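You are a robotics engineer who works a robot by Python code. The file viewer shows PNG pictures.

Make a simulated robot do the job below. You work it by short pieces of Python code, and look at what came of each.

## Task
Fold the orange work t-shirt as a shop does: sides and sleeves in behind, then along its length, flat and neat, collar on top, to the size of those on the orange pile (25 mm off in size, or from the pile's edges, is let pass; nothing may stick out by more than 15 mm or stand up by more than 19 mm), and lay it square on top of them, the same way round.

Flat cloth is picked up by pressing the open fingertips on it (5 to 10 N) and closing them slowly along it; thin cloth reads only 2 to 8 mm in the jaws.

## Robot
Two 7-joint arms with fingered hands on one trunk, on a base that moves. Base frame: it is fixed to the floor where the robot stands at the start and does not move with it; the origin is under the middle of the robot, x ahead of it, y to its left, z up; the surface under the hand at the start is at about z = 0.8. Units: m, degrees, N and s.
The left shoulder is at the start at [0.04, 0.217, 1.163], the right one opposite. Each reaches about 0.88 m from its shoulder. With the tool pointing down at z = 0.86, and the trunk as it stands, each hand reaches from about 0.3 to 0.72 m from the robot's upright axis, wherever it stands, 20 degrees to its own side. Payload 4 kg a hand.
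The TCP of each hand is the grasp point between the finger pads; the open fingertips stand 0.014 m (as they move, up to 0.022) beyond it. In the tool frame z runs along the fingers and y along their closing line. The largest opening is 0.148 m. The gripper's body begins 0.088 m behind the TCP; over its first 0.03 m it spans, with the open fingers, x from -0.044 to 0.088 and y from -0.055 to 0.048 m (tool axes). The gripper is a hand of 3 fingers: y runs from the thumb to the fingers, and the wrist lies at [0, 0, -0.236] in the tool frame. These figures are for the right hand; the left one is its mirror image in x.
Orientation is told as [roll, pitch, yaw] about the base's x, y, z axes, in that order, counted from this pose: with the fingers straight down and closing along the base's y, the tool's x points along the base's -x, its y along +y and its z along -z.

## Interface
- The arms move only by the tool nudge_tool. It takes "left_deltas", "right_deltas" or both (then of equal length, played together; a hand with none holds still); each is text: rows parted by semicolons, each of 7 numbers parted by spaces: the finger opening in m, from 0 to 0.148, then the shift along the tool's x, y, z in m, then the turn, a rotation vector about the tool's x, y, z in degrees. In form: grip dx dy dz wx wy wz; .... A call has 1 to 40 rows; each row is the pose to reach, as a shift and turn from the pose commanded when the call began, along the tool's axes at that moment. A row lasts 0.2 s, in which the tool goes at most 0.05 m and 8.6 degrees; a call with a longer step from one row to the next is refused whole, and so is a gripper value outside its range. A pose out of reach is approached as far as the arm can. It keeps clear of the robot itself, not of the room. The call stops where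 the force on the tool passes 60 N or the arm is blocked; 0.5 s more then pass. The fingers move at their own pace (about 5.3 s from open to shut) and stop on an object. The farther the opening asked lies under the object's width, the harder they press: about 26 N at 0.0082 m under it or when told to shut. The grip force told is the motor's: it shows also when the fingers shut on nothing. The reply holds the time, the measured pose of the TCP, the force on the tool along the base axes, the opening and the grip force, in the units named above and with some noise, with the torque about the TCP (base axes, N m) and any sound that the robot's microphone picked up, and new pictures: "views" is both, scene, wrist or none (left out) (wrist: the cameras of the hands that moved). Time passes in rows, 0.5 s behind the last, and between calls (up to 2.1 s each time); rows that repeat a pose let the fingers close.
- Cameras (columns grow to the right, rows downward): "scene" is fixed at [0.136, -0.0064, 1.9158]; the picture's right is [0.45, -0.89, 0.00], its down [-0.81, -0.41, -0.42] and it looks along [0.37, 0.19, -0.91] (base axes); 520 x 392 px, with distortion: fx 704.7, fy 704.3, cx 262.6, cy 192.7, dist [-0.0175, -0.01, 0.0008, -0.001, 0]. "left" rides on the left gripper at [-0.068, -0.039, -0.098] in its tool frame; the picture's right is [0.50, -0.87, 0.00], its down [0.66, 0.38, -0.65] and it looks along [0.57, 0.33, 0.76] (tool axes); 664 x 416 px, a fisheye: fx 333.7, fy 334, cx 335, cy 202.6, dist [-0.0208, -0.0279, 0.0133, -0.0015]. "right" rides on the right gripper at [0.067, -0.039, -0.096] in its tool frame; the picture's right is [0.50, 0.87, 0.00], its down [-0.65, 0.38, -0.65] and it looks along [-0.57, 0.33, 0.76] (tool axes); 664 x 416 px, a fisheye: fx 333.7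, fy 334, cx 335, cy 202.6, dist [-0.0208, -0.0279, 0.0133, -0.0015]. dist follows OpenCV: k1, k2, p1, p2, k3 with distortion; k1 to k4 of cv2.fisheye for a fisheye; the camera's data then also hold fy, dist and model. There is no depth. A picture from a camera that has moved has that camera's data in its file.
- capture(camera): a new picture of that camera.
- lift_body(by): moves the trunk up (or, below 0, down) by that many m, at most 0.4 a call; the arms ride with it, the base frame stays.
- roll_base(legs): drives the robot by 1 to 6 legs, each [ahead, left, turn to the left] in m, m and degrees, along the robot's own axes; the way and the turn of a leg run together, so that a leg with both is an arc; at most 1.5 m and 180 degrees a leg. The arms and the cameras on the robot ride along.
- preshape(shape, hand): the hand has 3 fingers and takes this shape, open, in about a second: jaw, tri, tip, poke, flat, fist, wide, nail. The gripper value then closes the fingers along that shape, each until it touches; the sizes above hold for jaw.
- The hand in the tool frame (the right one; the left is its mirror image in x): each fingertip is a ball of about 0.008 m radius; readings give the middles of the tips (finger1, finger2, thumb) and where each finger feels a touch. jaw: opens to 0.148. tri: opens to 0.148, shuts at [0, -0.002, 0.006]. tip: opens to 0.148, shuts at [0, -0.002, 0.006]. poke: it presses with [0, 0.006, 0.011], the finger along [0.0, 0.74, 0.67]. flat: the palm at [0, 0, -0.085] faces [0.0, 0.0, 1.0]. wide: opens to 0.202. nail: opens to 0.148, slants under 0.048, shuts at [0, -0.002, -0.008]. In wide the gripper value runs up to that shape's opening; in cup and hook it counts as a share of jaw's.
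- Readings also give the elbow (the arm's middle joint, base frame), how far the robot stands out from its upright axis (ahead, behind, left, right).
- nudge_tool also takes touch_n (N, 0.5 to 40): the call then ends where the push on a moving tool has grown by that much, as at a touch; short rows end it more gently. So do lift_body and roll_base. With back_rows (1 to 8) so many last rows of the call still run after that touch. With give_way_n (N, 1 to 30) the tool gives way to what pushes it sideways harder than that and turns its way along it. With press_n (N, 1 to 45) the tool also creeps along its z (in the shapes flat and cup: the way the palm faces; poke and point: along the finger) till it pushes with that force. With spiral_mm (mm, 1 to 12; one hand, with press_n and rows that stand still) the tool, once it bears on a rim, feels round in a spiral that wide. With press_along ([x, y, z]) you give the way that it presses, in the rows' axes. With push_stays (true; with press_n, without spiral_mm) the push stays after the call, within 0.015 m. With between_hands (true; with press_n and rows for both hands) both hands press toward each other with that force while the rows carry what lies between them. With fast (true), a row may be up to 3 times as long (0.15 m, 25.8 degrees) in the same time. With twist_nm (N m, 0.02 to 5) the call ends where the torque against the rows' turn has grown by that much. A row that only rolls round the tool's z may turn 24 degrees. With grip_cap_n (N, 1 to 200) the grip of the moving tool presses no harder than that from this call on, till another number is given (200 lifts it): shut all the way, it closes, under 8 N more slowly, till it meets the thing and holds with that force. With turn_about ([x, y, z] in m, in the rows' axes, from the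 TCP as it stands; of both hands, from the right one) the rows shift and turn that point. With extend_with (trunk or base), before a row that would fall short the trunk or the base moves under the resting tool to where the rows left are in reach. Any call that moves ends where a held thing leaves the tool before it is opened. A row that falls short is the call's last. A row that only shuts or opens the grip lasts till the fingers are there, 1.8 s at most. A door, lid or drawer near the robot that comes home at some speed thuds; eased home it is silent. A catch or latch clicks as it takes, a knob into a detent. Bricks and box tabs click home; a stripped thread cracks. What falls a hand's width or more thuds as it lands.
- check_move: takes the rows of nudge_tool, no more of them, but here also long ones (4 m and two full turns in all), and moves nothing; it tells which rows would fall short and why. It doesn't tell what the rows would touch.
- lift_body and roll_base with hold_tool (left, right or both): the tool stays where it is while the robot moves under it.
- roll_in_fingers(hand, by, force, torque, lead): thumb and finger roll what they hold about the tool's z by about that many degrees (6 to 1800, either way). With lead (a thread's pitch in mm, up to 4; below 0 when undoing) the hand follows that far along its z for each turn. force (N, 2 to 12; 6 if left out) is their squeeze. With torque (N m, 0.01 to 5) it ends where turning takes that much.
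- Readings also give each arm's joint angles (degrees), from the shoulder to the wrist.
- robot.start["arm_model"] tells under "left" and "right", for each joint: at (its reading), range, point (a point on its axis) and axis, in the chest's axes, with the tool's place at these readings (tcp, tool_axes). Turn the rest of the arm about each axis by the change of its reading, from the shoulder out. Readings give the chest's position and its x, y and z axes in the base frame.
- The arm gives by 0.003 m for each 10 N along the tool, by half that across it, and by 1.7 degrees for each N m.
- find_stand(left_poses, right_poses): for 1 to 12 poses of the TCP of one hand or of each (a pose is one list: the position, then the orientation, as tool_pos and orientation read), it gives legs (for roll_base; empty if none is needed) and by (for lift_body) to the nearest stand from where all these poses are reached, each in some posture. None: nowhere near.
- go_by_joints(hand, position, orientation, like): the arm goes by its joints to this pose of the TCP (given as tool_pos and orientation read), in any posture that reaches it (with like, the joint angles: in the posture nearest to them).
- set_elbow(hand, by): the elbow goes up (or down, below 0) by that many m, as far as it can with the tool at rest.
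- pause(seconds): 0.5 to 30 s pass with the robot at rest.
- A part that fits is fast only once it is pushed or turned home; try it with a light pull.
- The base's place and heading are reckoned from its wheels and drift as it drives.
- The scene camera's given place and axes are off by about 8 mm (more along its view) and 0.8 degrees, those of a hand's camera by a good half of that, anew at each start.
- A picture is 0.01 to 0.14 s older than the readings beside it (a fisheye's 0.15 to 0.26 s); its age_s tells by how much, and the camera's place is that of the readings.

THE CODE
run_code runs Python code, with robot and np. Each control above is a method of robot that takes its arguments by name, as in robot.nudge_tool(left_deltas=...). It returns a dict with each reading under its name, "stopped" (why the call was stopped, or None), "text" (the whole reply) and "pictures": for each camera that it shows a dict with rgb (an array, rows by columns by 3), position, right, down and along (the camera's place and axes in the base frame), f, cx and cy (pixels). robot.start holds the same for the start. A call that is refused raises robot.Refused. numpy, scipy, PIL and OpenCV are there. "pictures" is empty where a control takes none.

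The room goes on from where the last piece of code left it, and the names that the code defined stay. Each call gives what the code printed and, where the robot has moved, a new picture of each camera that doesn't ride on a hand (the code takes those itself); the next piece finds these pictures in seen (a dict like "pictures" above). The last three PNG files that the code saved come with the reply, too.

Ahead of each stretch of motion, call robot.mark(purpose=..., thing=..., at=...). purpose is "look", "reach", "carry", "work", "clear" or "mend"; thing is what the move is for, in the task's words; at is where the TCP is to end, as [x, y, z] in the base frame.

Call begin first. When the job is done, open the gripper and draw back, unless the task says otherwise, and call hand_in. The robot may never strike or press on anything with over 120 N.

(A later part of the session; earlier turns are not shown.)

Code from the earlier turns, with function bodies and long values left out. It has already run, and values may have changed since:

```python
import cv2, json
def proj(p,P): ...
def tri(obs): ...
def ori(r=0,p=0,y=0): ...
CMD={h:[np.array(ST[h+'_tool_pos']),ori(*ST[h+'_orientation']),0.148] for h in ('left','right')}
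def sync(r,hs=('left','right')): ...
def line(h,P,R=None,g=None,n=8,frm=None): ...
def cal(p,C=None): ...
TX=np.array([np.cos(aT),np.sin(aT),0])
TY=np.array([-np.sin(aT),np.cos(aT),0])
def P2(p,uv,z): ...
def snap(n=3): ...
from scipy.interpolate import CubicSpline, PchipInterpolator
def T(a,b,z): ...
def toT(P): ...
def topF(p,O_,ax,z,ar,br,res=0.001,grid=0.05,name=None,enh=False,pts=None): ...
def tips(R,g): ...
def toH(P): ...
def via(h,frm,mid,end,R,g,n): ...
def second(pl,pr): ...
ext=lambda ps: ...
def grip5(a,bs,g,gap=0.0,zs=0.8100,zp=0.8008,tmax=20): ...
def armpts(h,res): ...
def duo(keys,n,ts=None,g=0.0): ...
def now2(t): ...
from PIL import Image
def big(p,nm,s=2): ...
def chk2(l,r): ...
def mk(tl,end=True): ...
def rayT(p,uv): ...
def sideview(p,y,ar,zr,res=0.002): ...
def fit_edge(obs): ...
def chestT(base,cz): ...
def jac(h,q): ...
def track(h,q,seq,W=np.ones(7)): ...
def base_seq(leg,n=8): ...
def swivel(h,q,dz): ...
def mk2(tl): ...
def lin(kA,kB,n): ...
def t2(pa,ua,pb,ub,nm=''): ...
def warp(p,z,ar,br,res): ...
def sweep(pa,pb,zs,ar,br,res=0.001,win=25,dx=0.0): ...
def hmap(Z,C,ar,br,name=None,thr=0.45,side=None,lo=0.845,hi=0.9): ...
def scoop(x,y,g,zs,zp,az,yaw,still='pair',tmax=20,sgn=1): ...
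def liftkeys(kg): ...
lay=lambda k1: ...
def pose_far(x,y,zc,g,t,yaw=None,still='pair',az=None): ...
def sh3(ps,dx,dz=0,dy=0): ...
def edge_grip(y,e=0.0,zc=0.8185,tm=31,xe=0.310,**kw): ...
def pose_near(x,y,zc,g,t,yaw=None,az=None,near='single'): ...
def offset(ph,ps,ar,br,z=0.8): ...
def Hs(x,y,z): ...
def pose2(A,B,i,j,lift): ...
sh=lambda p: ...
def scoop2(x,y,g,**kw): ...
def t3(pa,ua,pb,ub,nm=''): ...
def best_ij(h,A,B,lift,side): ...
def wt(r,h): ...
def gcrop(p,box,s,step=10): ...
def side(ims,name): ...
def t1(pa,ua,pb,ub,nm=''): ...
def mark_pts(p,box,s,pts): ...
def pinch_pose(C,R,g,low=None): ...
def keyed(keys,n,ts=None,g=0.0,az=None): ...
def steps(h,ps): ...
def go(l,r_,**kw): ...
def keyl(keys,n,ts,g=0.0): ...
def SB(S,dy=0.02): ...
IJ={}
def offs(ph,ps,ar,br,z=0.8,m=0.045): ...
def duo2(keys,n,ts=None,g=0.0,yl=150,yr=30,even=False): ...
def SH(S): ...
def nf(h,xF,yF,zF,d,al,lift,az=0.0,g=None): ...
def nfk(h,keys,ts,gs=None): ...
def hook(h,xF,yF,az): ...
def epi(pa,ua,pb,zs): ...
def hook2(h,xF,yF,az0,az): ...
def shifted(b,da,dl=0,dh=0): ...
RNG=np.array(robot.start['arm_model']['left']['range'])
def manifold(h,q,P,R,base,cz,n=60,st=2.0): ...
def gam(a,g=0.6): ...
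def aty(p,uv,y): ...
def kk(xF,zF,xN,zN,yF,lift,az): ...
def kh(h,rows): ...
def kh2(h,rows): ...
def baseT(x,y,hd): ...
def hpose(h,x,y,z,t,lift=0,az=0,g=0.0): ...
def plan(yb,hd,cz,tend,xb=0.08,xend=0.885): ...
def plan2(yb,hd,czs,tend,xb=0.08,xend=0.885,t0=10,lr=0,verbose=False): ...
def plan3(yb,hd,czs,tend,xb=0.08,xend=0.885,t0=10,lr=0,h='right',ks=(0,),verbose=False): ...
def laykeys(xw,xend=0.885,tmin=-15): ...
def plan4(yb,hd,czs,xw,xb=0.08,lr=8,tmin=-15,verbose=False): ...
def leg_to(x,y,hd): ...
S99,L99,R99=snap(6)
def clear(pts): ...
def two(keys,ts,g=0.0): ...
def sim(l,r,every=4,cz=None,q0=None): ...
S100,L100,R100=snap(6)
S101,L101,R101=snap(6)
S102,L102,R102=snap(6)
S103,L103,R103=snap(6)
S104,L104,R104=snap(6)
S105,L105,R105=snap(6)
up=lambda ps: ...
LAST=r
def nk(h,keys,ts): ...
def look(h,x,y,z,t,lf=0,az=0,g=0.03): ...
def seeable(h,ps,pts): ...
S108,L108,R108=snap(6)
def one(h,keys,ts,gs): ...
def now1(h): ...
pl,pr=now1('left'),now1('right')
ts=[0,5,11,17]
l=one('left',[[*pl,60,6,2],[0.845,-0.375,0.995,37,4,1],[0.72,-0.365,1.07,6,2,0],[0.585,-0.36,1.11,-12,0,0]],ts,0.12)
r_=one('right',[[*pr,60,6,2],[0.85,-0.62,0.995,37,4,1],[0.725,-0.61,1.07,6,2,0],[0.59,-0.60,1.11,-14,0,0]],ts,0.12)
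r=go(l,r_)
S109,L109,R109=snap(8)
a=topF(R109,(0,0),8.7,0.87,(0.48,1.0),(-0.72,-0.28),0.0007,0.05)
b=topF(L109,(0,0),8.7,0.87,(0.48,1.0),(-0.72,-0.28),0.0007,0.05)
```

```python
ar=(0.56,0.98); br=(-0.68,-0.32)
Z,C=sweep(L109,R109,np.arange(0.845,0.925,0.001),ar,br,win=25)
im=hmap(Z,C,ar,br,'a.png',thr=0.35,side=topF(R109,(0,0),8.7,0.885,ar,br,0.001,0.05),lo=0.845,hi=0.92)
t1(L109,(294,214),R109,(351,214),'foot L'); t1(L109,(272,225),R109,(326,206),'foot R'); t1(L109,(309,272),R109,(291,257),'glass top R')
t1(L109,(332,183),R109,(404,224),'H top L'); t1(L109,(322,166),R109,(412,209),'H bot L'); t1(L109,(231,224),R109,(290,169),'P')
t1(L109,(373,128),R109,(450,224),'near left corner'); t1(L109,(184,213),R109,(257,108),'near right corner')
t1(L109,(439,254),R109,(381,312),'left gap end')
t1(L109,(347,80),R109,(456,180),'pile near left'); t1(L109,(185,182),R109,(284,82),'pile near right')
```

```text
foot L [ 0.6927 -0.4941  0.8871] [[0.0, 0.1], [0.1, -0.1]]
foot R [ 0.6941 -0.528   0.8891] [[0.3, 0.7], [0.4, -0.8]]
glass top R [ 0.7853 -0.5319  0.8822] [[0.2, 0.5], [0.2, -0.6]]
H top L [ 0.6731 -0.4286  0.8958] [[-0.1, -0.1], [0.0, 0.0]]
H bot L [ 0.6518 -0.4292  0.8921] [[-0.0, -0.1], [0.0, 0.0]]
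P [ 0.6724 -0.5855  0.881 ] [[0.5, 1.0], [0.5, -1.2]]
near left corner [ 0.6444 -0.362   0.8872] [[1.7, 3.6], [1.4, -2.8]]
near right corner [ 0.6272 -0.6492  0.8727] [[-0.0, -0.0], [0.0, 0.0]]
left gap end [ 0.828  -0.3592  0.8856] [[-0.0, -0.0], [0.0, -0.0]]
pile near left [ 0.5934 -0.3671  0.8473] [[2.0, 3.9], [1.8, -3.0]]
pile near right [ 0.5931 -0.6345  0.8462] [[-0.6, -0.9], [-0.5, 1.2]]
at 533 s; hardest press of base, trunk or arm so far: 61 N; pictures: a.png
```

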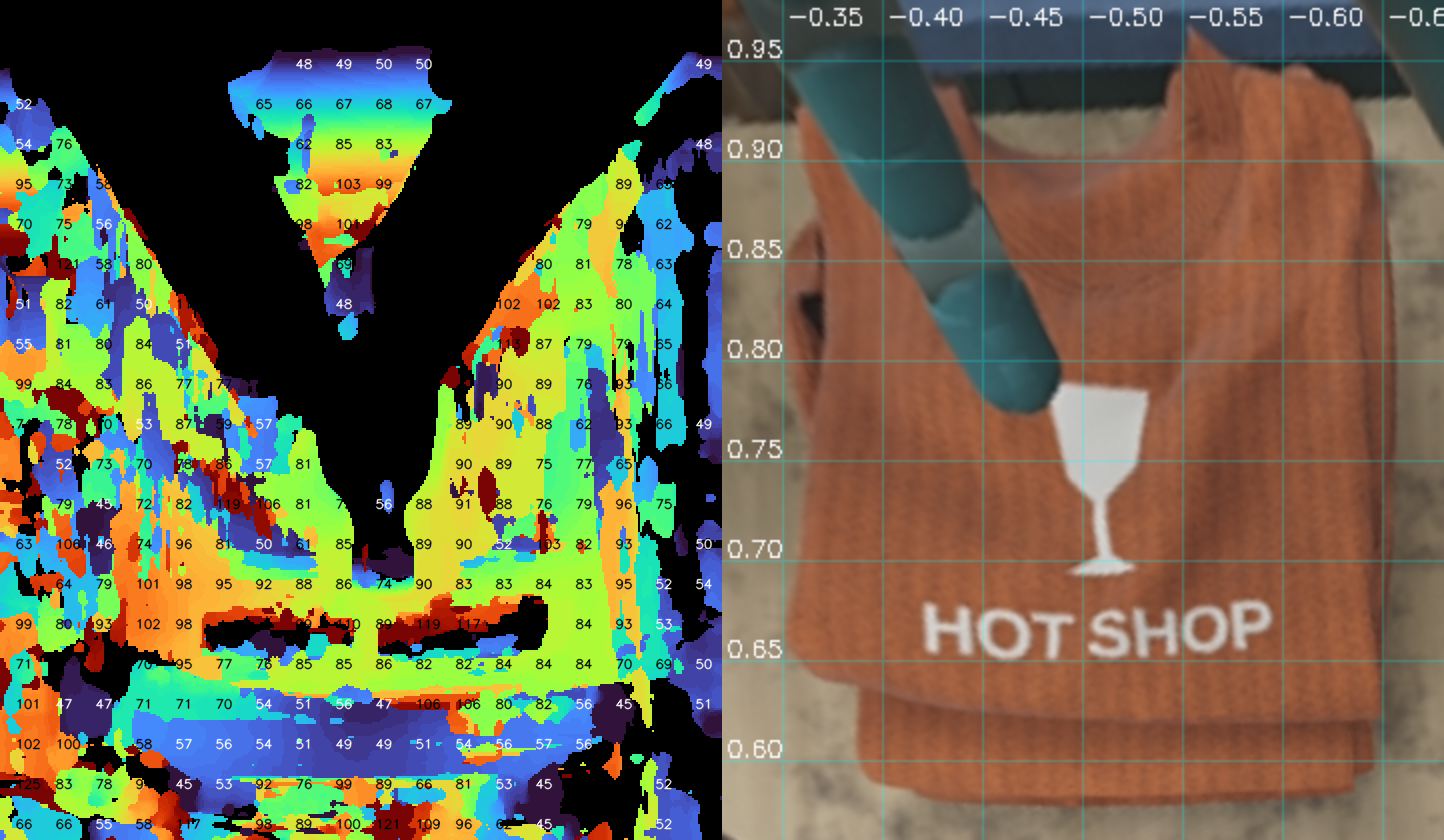

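```python
def epi2(pa,ua,pb,zs):
    return [(toT(P2(pa,ua,z)).round(3).tolist(),(proj(cal(pb),P2(pa,ua,z))*2).round(0).tolist()) for z in zs]
print(toT(cal(L108)['position']).round(3),toT(cal(R108)['position']).round(3))
zs=(0.875,0.885,0.895,0.905,0.915,0.925)
print('R tip in R108',epi2(R109,(469,664),R108,zs)); print('R tip in L108',epi2(R109,(469,664),L108,zs))
print('R shoulder in R108',epi2(R109,(390,608),R108,zs)); print('R shoulder2 in R108',epi2(R109,(440,636),R108,zs))
print('L shoulder in L108',epi2(L109,(905,602),L108,zs)); print('L tip in L108',epi2(L109,(810,628),L108,zs)); print('L tip in R108',epi2(L109,(810,628),R108,zs))
print('neck centre in R108',epi2(R109,(540,633),R108,zs))
side([gam(gcrop(L108,(0,0,330,320),3),0.8)],'b.png')
side([gam(gcrop(R108,(340,0,664,320),3),0.7)],'c.png')
```

```text
[ 0.787 -0.347  0.938] [ 0.778 -0.666  0.933]
R tip in R108 [([0.978, -0.551, 0.875], [922.0, 287.0]), ([0.966, -0.554, 0.885], [923.0, 311.0]), ([0.954, -0.556, 0.895], [923.0, 338.0]), ([0.942, -0.559, 0.905], [924.0, 368.0]), ([0.93, -0.561, 0.915], [924.0, 403.0]), ([0.918, -0.564, 0.925], [923.0, 443.0])]
R tip in L108 [([0.978, -0.551, 0.875], [224.0, 403.0]), ([0.966, -0.554, 0.885], [212.0, 435.0]), ([0.954, -0.556, 0.895], [199.0, 468.0]), ([0.942, -0.559, 0.905], [187.0, 504.0]), ([0.93, -0.561, 0.915], [175.0, 541.0]), ([0.918, -0.564, 0.925], [164.0, 580.0])]
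R shoulder in R108 [([0.944, -0.629, 0.875], [776.0, 145.0]), ([0.932, -0.629, 0.885], [771.0, 170.0]), ([0.921, -0.63, 0.895], [766.0, 199.0]), ([0.91, -0.63, 0.905], [760.0, 233.0]), ([0.899, -0.63, 0.915], [753.0, 275.0]), ([0.888, -0.631, 0.925], [744.0, 325.0])]
R shoulder2 in R108 [([0.955, -0.583, 0.875], [886.0, 236.0]), ([0.944, -0.585, 0.885], [887.0, 262.0]), ([0.932, -0.586, 0.895], [887.0, 292.0]), ([0.921, -0.588, 0.905], [886.0, 326.0]), ([0.909, -0.59, 0.915], [885.0, 366.0]), ([0.898, -0.592, 0.925], [883.0, 412.0])]
L shoulder in L108 [([0.937, -0.371, 0.875], [544.0, 97.0]), ([0.926, -0.37, 0.885], [554.0, 116.0]), ([0.914, -0.368, 0.895], [565.0, 138.0]), ([0.902, -0.366, 0.905], [580.0, 166.0]), ([0.891, -0.364, 0.915], [598.0, 202.0]), ([0.879, -0.363, 0.925], [622.0, 248.0])]
L tip in L108 [([0.931, -0.448, 0.875], [305.0, 265.0]), ([0.919, -0.444, 0.885], [302.0, 290.0]), ([0.908, -0.44, 0.895], [299.0, 321.0]), ([0.897, -0.436, 0.905], [297.0, 357.0]), ([0.885, -0.432, 0.915], [296.0, 401.0]), ([0.874, -0.428, 0.925], [295.0, 454.0])]
L tip in R108 [([0.931, -0.448, 0.875], [1159.0, 442.0]), ([0.919, -0.444, 0.885], [1173.0, 478.0]), ([0.908, -0.44, 0.895], [1186.0, 515.0]), ([0.897, -0.436, 0.905], [1199.0, 554.0]), ([0.885, -0.432, 0.915], [1211.0, 593.0]), ([0.874, -0.428, 0.925], [1221.0, 634.0])]
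neck centre in R108 [([0.914, -0.511, 0.875], [1115.0, 371.0]), ([0.904, -0.515, 0.885], [1121.0, 401.0]), ([0.893, -0.519, 0.895], [1126.0, 436.0]), ([0.883, -0.522, 0.905], [1131.0, 475.0]), ([0.873, -0.526, 0.915], [1135.0, 518.0]), ([0.862, -0.53, 0.925], [1139.0, 567.0])]
at 533 s; hardest press of base, trunk or arm so far: 61 N; pictures: b.png, c.png
```

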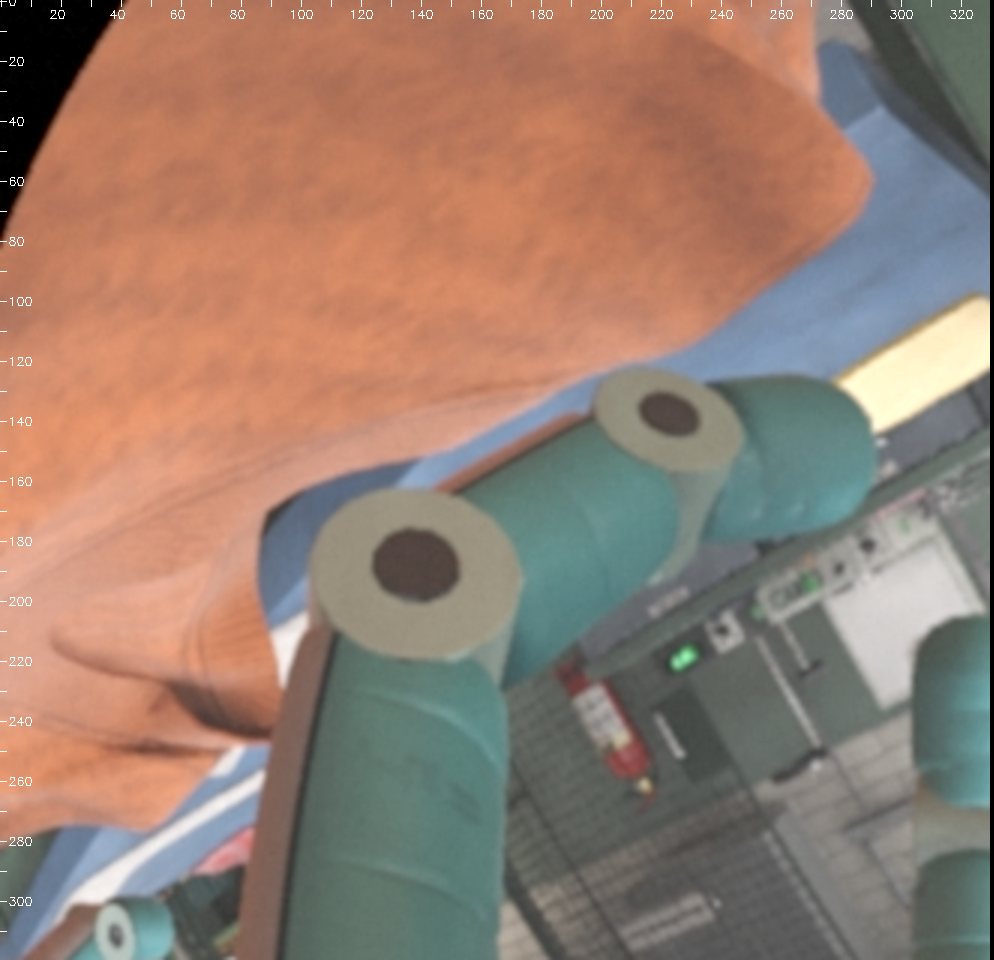

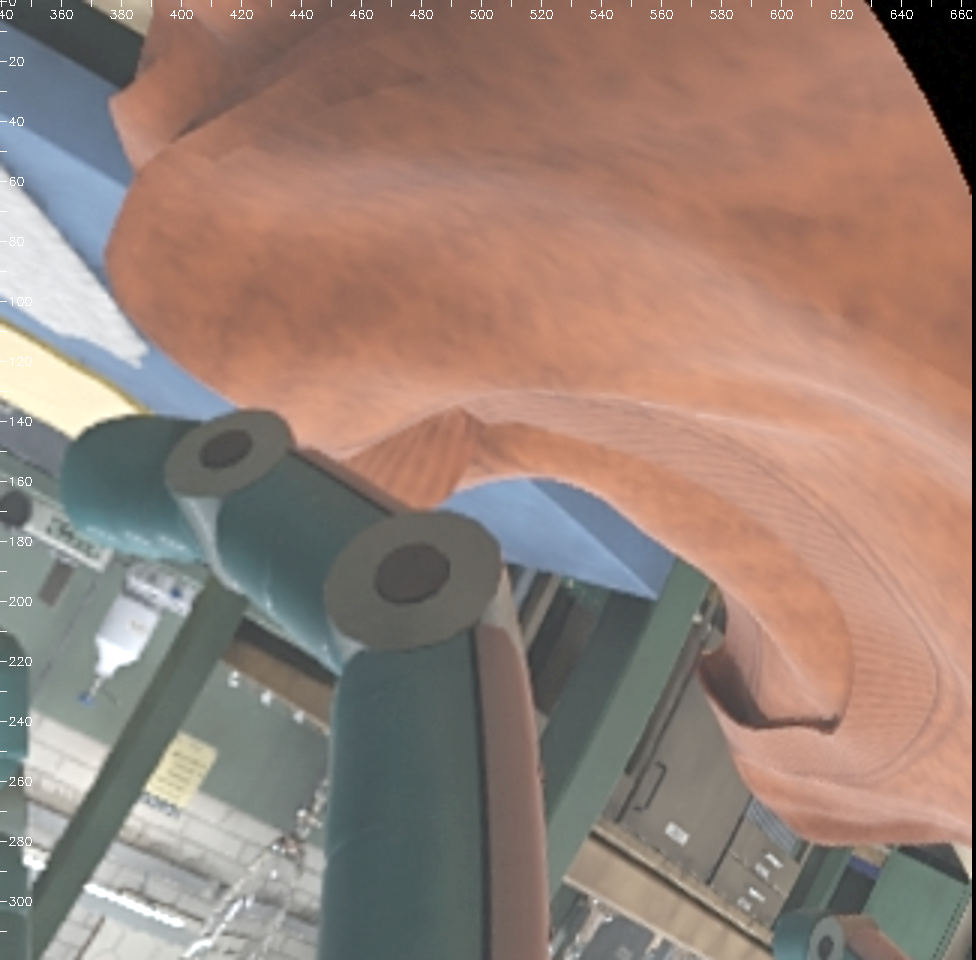

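```python
def camat(h,ps):
    p=L109 if h=='left' else R109; c=dict(cal(p)); R0=ori(*REF[h+'_orientation']); P0=np.array(REF[h+'_tool_pos']); M=ps[1]@R0.T
    c['position']=ps[0]+M@(np.array(c['position'])-P0)
    for k in ('right','down','along'): c[k]=M@np.array(c[k])
    return c
REF=LAST
def seeable(h,ps,pts):
    c=camat(h,ps); return [proj(c,T(*p)).round(0).tolist() for p in pts],toT(c['position']).round(3).tolist(),'lowest tip',round(min((ps[0]+t)[2] for t in tips(ps[1],ps[2]))-0.008,3)
pts=[(0.643,-0.365,0.875),(0.625,-0.648,0.87),(0.72,-0.36,0.87),(0.84,-0.34,0.87)]
for k in [(0.57,-0.27,0.87,25,-15,-25),(0.60,-0.26,0.865,20,-20,-35),(0.62,-0.25,0.86,15,-25,-45),(0.58,-0.26,0.87,35,-10,-35)]:
    ps=hpose('left',*k,g=0.12); print(k,seeable('left',ps,pts)); sim(line('left',ps[0],ps[1],0.12,14),None)
```

```text
(0.57, -0.27, 0.87, 25, -15, -25) ([[340.0, 258.0], [223.0, 281.0], [421.0, 258.0], [510.0, 261.0]], [0.518, -0.17, 0.916], 'lowest tip', np.float64(0.844))
left j4min 68.0 err 0.0 margin 24.0 j 4 clear 0.5 end [  80.   52.  -88.  120. -127.   71.  118.]
(0.6, -0.26, 0.865, 20, -20, -35) ([[327.0, 269.0], [255.0, 286.0], [426.0, 276.0], [538.0, 285.0]], [0.576, -0.151, 0.912], 'lowest tip', np.float64(0.833))
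left j4min 67.0 err 0.0 margin 36.0 j 6 clear 0.501 end [  78.   49.  -85.  102. -106.   74.   85.]
(0.62, -0.25, 0.86, 15, -25, -45) ([[325.0, 282.0], [292.0, 297.0], [431.0, 298.0], [563.0, 315.0]], [0.624, -0.138, 0.908], 'lowest tip', np.float64(0.822))
left j4min 67.0 err 0.0 margin 36.0 j 6 clear 0.502 end [ 80.  42. -86.  82. -96.  87.  57.]
(0.58, -0.26, 0.87, 35, -10, -35) ([[342.0, 238.0], [248.0, 269.0], [425.0, 221.0], [520.0, 207.0]], [0.534, -0.153, 0.904], 'lowest tip', np.float64(0.832))
left j4min 69.0 err 0.0 margin 22.0 j 4 clear 0.501 end [  77.   56.  -89.  122. -132.   61.  113.]
at 533 s; hardest press of base, trunk or arm so far: 61 N; pictures: none, as the robot has not moved
```

```python
pl=now1('left')
l=one('left',[[*pl,-12,0,0],[0.58,-0.30,0.99,12,-5,-17],[0.58,-0.26,0.875,35,-10,-35]],[0,6,13],0.12)
print(steps('left',l)); sim(l,None)
robot.mark(purpose='look',thing='orange work t-shirt',at=list(map(float,l[-1][0])))
r=go(l,None)
S110,L110,R110=snap(10)
big(L110,'b')
side([gam(gcrop(L110,(200,170,560,330),4),0.8)],'a.png')
```

```text
(np.float64(0.0245), np.float64(5.18))
left j4min 74.0 err 0.0 margin 21.0 j 4 clear 0.504 end [  79.   56.  -90.  123. -131.   61.  113.]
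t 537.1 stopped None
left [0.6134, -0.1613, 0.8784] [10.0, 35.1, 153.3] F [-0.9, 0.9, -0.8] gap 0.1187 gf 0.1 q [79.9, 56.8, -90.3, 123.5, -131.1, 60.9, 113.3]
   tips [[-0.0594, 0.0347, 0.0055], [0.0586, 0.0343, 0.0064], [0.0003, -0.0684, 0.0061]] elbow [0.359, 0.169, 1.097]
right [0.6755, -0.5082, 1.1165] [-0.4, 14.3, 8.6] F [-0.1, 2.5, -0.9] gap 0.1187 gf 0.0 q [121.3, 19.9, -114.5, 58.9, -103.8, 137.1, 68.1]
   tips [[0.0579, 0.0336, 0.0065], [-0.058, 0.0332, 0.0055], [0.0004, -0.0681, 0.0062]] elbow [0.4921, -0.645, 1.309]
base [0.1274, -0.3508, 3.3] chest [0.1317, -0.3495, 1.1353]
   left joints allow a turn about the tool's z of [330.0, -110.0]
   hardest press of base, trunk or arm so far 61 N
   stops so far 1
at 537 s; hardest press of base, trunk or arm so far: 61 N; pictures: scene, b.png, a.png
```

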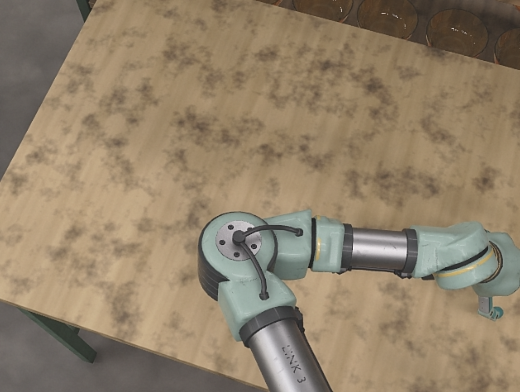

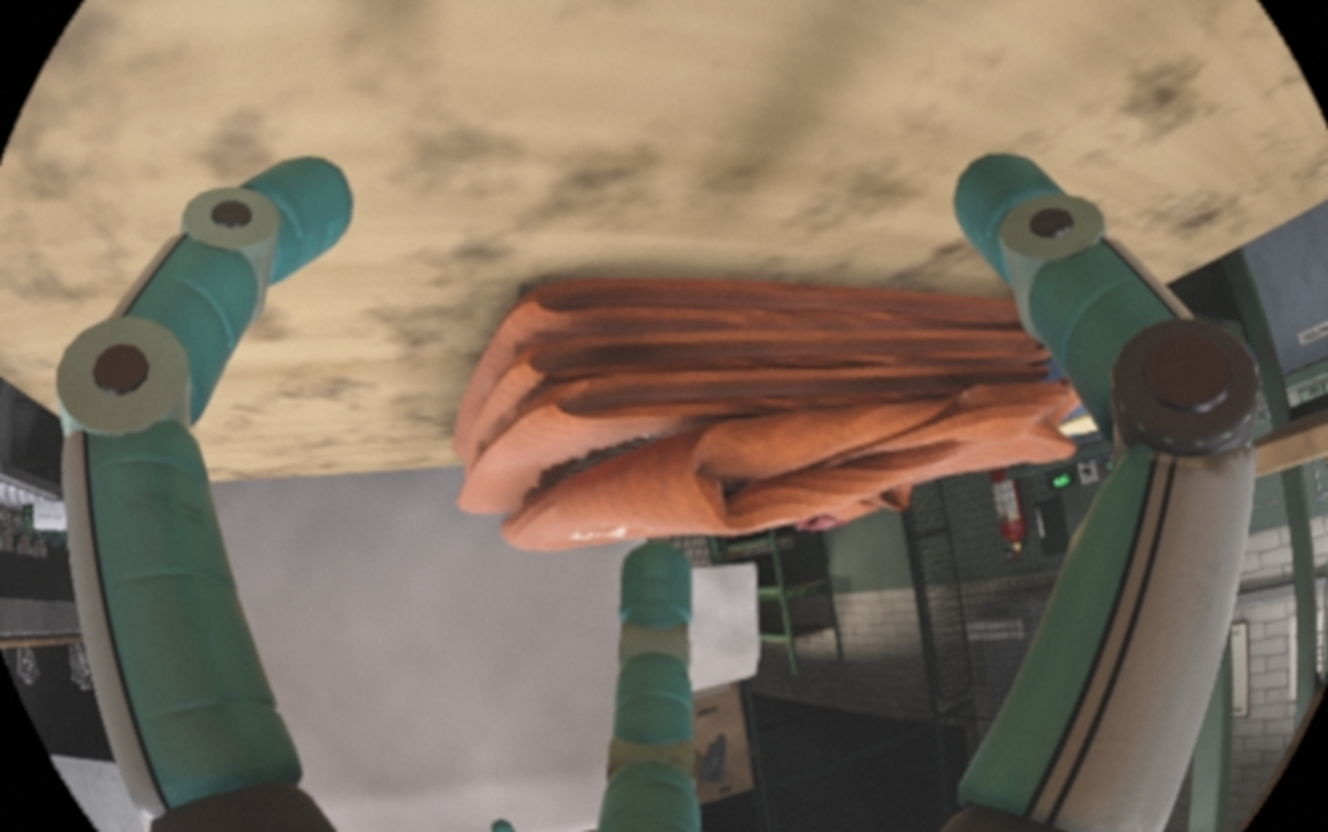

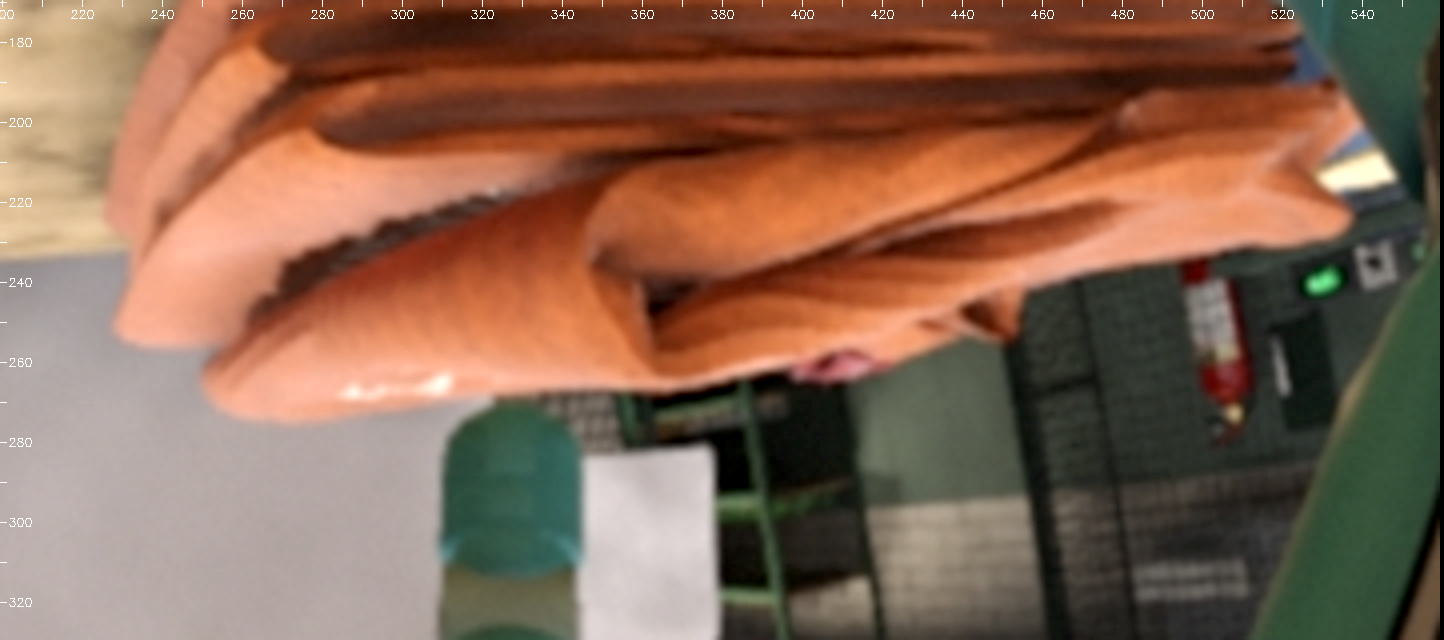

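```python
def sideview(p,y,xr,zr,res=0.0003,name=None,g=0.8):
    xs=np.arange(xr[0],xr[1],res); zs=np.arange(zr[1],zr[0],-res); zz,xx=np.meshgrid(zs,xs,indexing='ij')
    P=xx[...,None]*TX+y*TY+zz[...,None]*np.array([0,0,1.])
    uv=proj(cal(p),P).astype(np.float32); im=cv2.remap(p['rgb'],uv[...,0],uv[...,1],cv2.INTER_CUBIC).astype(float)
    lo,hi=np.percentile(im,[0.5,99.7]); im=gam(np.clip((im-lo)/(hi-lo)*255,0,255),g).copy(); ov=im.copy()
    for x in np.arange(np.ceil(xr[0]/0.02)*0.02,xr[1],0.02): c=int((x-xr[0])/res); cv2.line(ov,(c,0),(c,im.shape[0]),(0,255,255),1)
    for z in np.arange(np.ceil(zr[0]/0.02)*0.02,zr[1],0.02): c=int((zr[1]-z)/res); cv2.line(ov,(0,c),(im.shape[1],c),(0,255,255),1)
    im=cv2.addWeighted(ov,0.25,im,0.75,0)
    for x in np.arange(np.ceil(xr[0]/0.02)*0.02,xr[1],0.02): cv2.putText(im,f'{x:.2f}',(int((x-xr[0])/res)+2,12),0,0.4,(255,255,255),1)
    for z in np.arange(np.ceil(zr[0]/0.02)*0.02,zr[1],0.02): cv2.putText(im,f'{z:.2f}',(2,int((zr[1]-z)/res)-2),0,0.4,(255,255,255),1)
    if name: Image.fromarray(im).save(name)
    return im
print(toT(cal(L110)['position']).round(3))
sideview(L110,-0.365,(0.54,0.98),(0.79,0.93),0.0003,'a.png')
im=Image.fromarray(L110['rgb']).crop((210,125,560,295)).rotate(180).resize((1750,850),Image.LANCZOS); a=np.asarray(im).astype(float); Image.fromarray(gam(np.clip((a-15)/220*255,0,255),0.8)).save('b.png')
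```

```text
[ 0.535 -0.151  0.908]
at 537 s; hardest press of base, trunk or arm so far: 61 N; pictures: a.png, b.png
```

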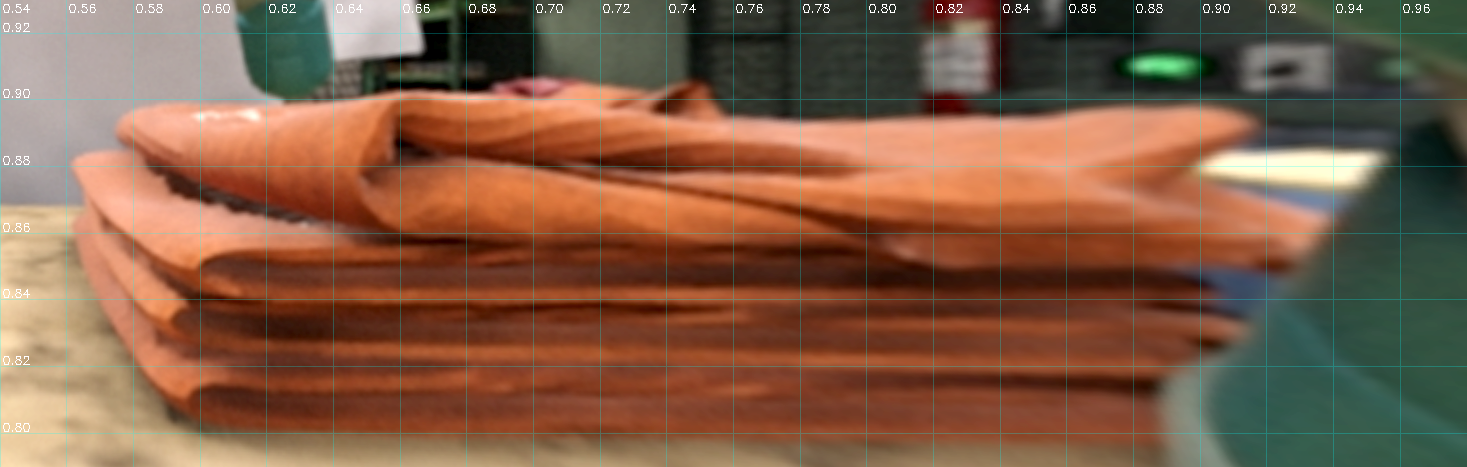

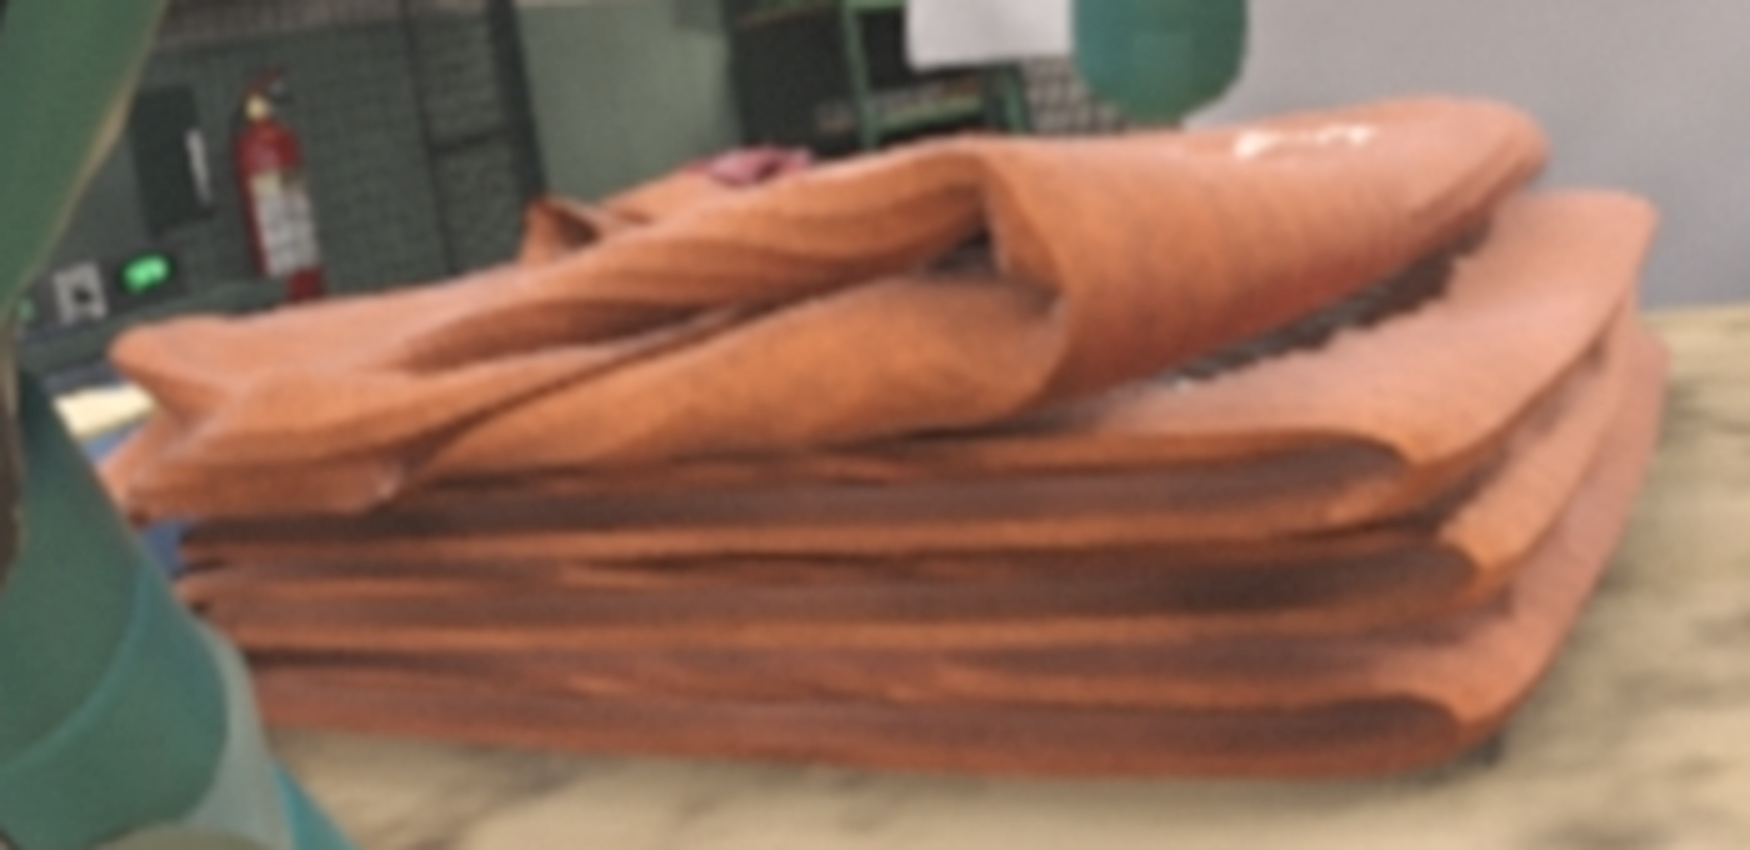

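```python
def sp(h,keys,ts,gs=None):
    "side pinch keys: x centre, y and z of the inner fingertips, d, alpha, lift, az"
    out=[]
    for n,(x,y,z,d,al,lf,az) in enumerate(PchipInterpolator(ts,np.array(keys,float))(np.arange(1,ts[-1]+1))):
        a=np.radians(al); b=np.radians(az); out.append(nf(h,x+d/2*np.cos(a)*np.cos(b),y+d/2*np.cos(a)*np.sin(b),z+d/2*np.sin(a),d,al,lf,az,g=None if gs is None else gs[n]))
    return out
def ride(h,bb):
    b_now=np.array(LAST['robot x, y, heading']); c0,R0b=chestT(b_now,0); c1,R1b=chestT(bb,0)
    return (c1+R1b@R0b.T@(CMD[h][0]-c0),R1b@R0b.T@CMD[h][1],CMD[h][2])
def simb(h,bb,targets,cz=None,n=12):
    cz=LAST['chest position'][2] if cz is None else cz; frm=ride(h,bb); ps=[]
    for t in targets: ps+=line(h,t[0],t[1],t[2],n,frm=frm); frm=t
    tr=track(h,LAST[h+'_joint angles'],[(P,R,bb,cz) for P,R,g in ps]); Q=np.array([t[0] for t in tr]); mg=np.minimum(Q-RNG[:,0],RNG[:,1]-Q).min(0)
    return h,'j4',float(Q[:,3].min().round()),'err',round(float(max(t[2] for t in tr)),3),'mg',float(mg.min().round()),int(mg.argmin()+1),'clr',round(float(min(clear(t[1]) for t in tr)),3)
s1=lambda h,k:sp(h,[k,k],[0,1])[0]
for xb,yb,hd in [(0.066,-0.28,-9),(0.066,-0.26,-6),(0.066,-0.30,-9),(0.04,-0.30,-5),(0.066,-0.24,-5)]:
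    bb=baseT(xb,yb,hd)
    print(xb,yb,hd,simb('left',bb,[s1('left',[0.688,-0.388,0.93,0.06,0,-30,0]),s1('left',[0.688,-0.388,0.874,0.06,0,-30,0]),s1('left',[0.655,-0.388,0.88,0.02,0,-30,0])]),
      simb('right',bb,[s1('right',[0.665,-0.622,0.93,0.055,0,-15,0]),s1('right',[0.665,-0.622,0.87,0.055,0,-20,0]),s1('right',[0.641,-0.622,0.876,0.02,0,-20,0])]))
```

```text
0.066 -0.28 -9 ('left', 'j4', 63.0, 'err', 0.0, 'mg', 23.0, 4, 'clr', 0.564) ('right', 'j4', 33.0, 'err', 0.0, 'mg', 29.0, 6, 'clr', 0.088)
0.066 -0.26 -6 ('left', 'j4', 56.0, 'err', 0.0, 'mg', 23.0, 4, 'clr', 0.564) ('right', 'j4', 36.0, 'err', 0.0, 'mg', 29.0, 6, 'clr', 0.092)
0.066 -0.3 -9 ('left', 'j4', 66.0, 'err', 0.0, 'mg', 23.0, 4, 'clr', 0.564) ('right', 'j4', 38.0, 'err', 0.0, 'mg', 29.0, 6, 'clr', 0.075)
0.04 -0.3 -5 ('left', 'j4', 47.0, 'err', 0.0, 'mg', 23.0, 4, 'clr', 0.564) ('right', 'j4', 29.0, 'err', 0.0, 'mg', 27.0, 4, 'clr', 0.085)
0.066 -0.24 -5 ('left', 'j4', 50.0, 'err', 0.0, 'mg', 23.0, 4, 'clr', 0.564) ('right', 'j4', 32.0, 'err', 0.0, 'mg', 29.0, 6, 'clr', 0.103)
at 537 s; hardest press of base, trunk or arm so far: 61 N; pictures: none, as the robot has not moved
```

```python
def tn(obs,nm=''):
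    X,e=tri([(cal(p),np.array(u)/2-.25) for p,u in obs]); print(nm,toT(X).round(3),np.round(np.abs(e).max(),1)); return X
tn([(R99,(392,215)),(R103,(472,68)),(R105,(425,118)),(R101,(465,58)),(R104,(280,490))],'lower far corner')
tn([(R99,(40,487)),(R100,(20,643)),(R102,(15,678))],'other far corner')
tn([(L100,(243,168)),(L102,(278,172)),(L104,(245,228))],'table edge/foot')
big(R110,'a',1)
side([L109['rgb'],L104['rgb']],'b.png')
```

```text
lower far corner [ 0.825 -0.806  0.721] 0.7
other far corner [ 0.772 -0.818  1.197] 1.0
table edge/foot [ 0.308 -0.69   0.749] 6.5
at 537 s; hardest press of base, trunk or arm so far: 61 N; pictures: a.png, b.png
```

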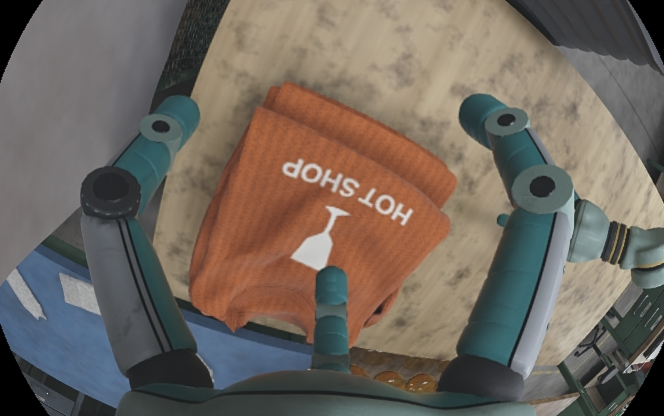

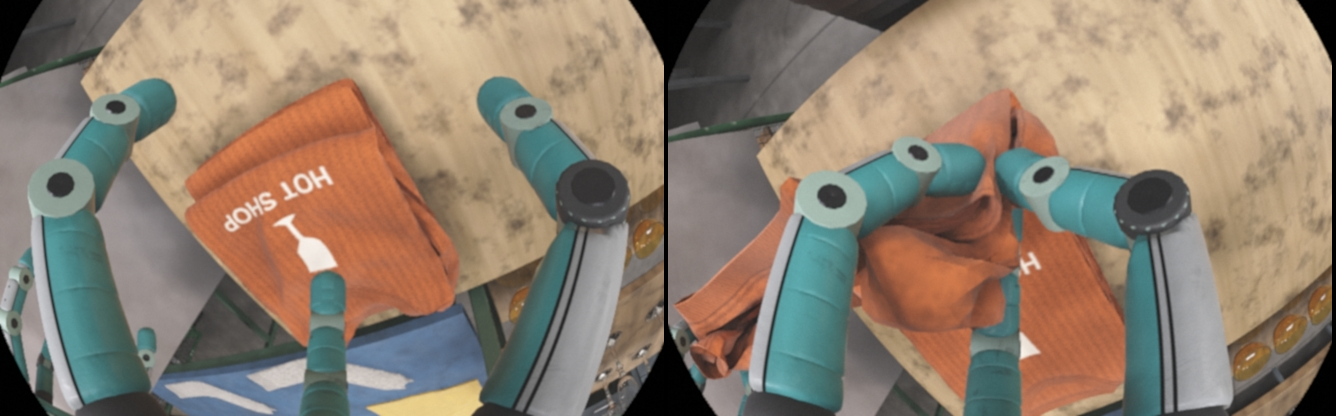

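```python
def clear(pts):
    seg=np.vstack([np.linspace(pts[i],pts[i+1],6) for i in (1,2,3,4)])
    dy=np.maximum(seg[:,1]+0.812,0); dz=np.maximum(seg[:,2]-1.205,0); dx=np.maximum(0.13-seg[:,0],0)
    return np.sqrt(dy**2+dz**2+dx**2).min()
for xb,yb,hd,lf in [(0.066,-0.24,-5,-12),(0.066,-0.22,-5,-12),(0.066,-0.22,-3,-14),(0.066,-0.24,-8,-12),(0.066,-0.20,-2,-14)]:
    bb=baseT(xb,yb,hd)
    print(xb,yb,hd,simb('left',bb,[s1('left',[0.688,-0.388,0.93,0.06,0,-30,0]),s1('left',[0.688,-0.388,0.874,0.06,0,-30,0]),s1('left',[0.655,-0.388,0.88,0.02,0,-30,0])]),
      simb('right',bb,[s1('right',[0.665,-0.622,0.93,0.055,0,lf,0]),s1('right',[0.665,-0.622,0.868,0.055,0,lf,0]),s1('right',[0.641,-0.622,0.876,0.02,-3,lf,0])]))
```

```text
0.066 -0.24 -5 ('left', 'j4', 50.0, 'err', 0.0, 'mg', 23.0, 4, 'clr', 0.55) ('right', 'j4', 42.0, 'err', 0.0, 'mg', 29.0, 6, 'clr', 0.11)
0.066 -0.22 -5 ('left', 'j4', 46.0, 'err', 0.0, 'mg', 23.0, 4, 'clr', 0.55) ('right', 'j4', 36.0, 'err', 0.0, 'mg', 29.0, 6, 'clr', 0.123)
0.066 -0.22 -3 ('left', 'j4', 41.0, 'err', 0.0, 'mg', 20.0, 2, 'clr', 0.55) ('right', 'j4', 39.0, 'err', 0.0, 'mg', 29.0, 6, 'clr', 0.115)
0.066 -0.24 -8 ('left', 'j4', 56.0, 'err', 0.0, 'mg', 23.0, 4, 'clr', 0.55) ('right', 'j4', 34.0, 'err', 0.0, 'mg', 29.0, 6, 'clr', 0.119)
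0.066 -0.2 -2 ('left', 'j4', 31.0, 'err', 0.0, 'mg', 13.0, 2, 'clr', 0.55) ('right', 'j4', 35.0, 'err', 0.0, 'mg', 29.0, 6, 'clr', 0.116)
at 537 s; hardest press of base, trunk or arm so far: 61 N; pictures: none, as the robot has not moved
```

```python
lg=leg_to(0.066,-0.235,-7); print(lg)
robot.mark(purpose='mend',thing='orange work t-shirt',at=list(map(float,T(0.688,-0.37,0.88))))
r=robot.roll_base(legs=[lg]); LAST=r; sync(r); print(r['stopped'],toT(np.r_[r['robot x, y, heading'][:2],0]).round(3),r['robot x, y, heading'],[toT(CMD[h][0]).round(3) for h in CMD])
el=s1('left',[0.680,-0.385,0.945,0.062,0,-30,0]); er=s1('right',[0.660,-0.618,0.945,0.056,-2,-10,0])
l=via('left',CMD['left'],T(0.635,-0.27,0.945),el[0],el[1],el[2],15); r_=via('right',CMD['right'],T(0.635,-0.585,1.045),er[0],er[1],er[2],15)
print(steps('left',l),steps('right',r_)); sim(l,r_,1)
print('min tip z over pack',min((P+t)[2] for P,R,g in l for t in tips(R,0.09) if toT(P+t)[1]<-0.34))
r=go(l,r_)
print('elbow',toT(np.array(r['right_elbow'])).round(3))
for h in ('left','right'): print(h,wt(r,h))
S111,L111,R111=snap(8)
big(L111,'b'); big(R111,'c')
```

```text
[-0.0211, 0.1295, -1.7]
None [ 0.069 -0.233  0.   ] [0.1038, -0.2199, 1.6] [array([ 0.578, -0.138,  0.878]), array([ 0.576, -0.49 ,  1.116])]
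(np.float64(0.0219), np.float64(4.26)) (np.float64(0.0198), np.float64(1.37))
left j4min 60.0 err 0.0 margin 22.0 j 4 clear 0.563 end [  87.   10.  -82.   60. -102.   83.  120.]
right j4min 38.0 err 0.0 margin 28.0 j 6 clear 0.136 end [  99.   29. -107.   38. -101.  110.   55.]
[0.24, 0.235, 0.23, 0.224, 0.217, 0.21, 0.198, 0.186, 0.175, 0.164, 0.155, 0.148, 0.143, 0.139, 0.136]
min tip z over pack 0.9468810531237983
t 543.7 stopped None
left [0.7283, -0.2587, 0.9418] [30.0, 0.2, -171.3] F [-1.0, -0.3, -0.3] gap 0.0543 gf 0.0 q [88.6, 11.1, -82.9, 61.3, -102.0, 82.9, 121.0]
   tips [[-0.0302, 0.0186, 0.0062], [0.031, 0.0163, 0.006], [0.0009, -0.0352, 0.0062]] elbow [0.497, 0.046, 1.127]
right [0.7494, -0.5295, 0.948] [9.7, 2.0, 8.4] F [0.6, 2.1, -1.1] gap 0.0476 gf 0.0 q [100.2, 29.6, -107.6, 39.1, -100.7, 110.3, 55.6]
   tips [[0.0273, 0.016, 0.0057], [-0.0278, 0.0158, 0.0063], [0.0007, -0.032, 0.0058]] elbow [0.478, -0.584, 1.181]
base [0.1038, -0.2199, 1.6] chest [0.1063, -0.2232, 1.131]
   left joints allow a turn about the tool's z of [290.0, -50.0]
   right joints allow a turn about the tool's z of [120.0, -220.0]
   hardest press of base, trunk or arm so far 61 N
   stops so far 1
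elbow [ 0.384 -0.65   1.181]
left [array([ 0.7118, -0.383 ,  0.9449]), array([ 0.6506, -0.3851,  0.9456]), array([ 0.6818, -0.3385,  0.9188])]
right [array([ 0.6334, -0.6199,  0.946 ]), array([ 0.6884, -0.6203,  0.9435]), array([ 0.6594, -0.6673,  0.9369])]
at 544 s; hardest press of base, trunk or arm so far: 61 N; pictures: scene, b.png, c.png
```

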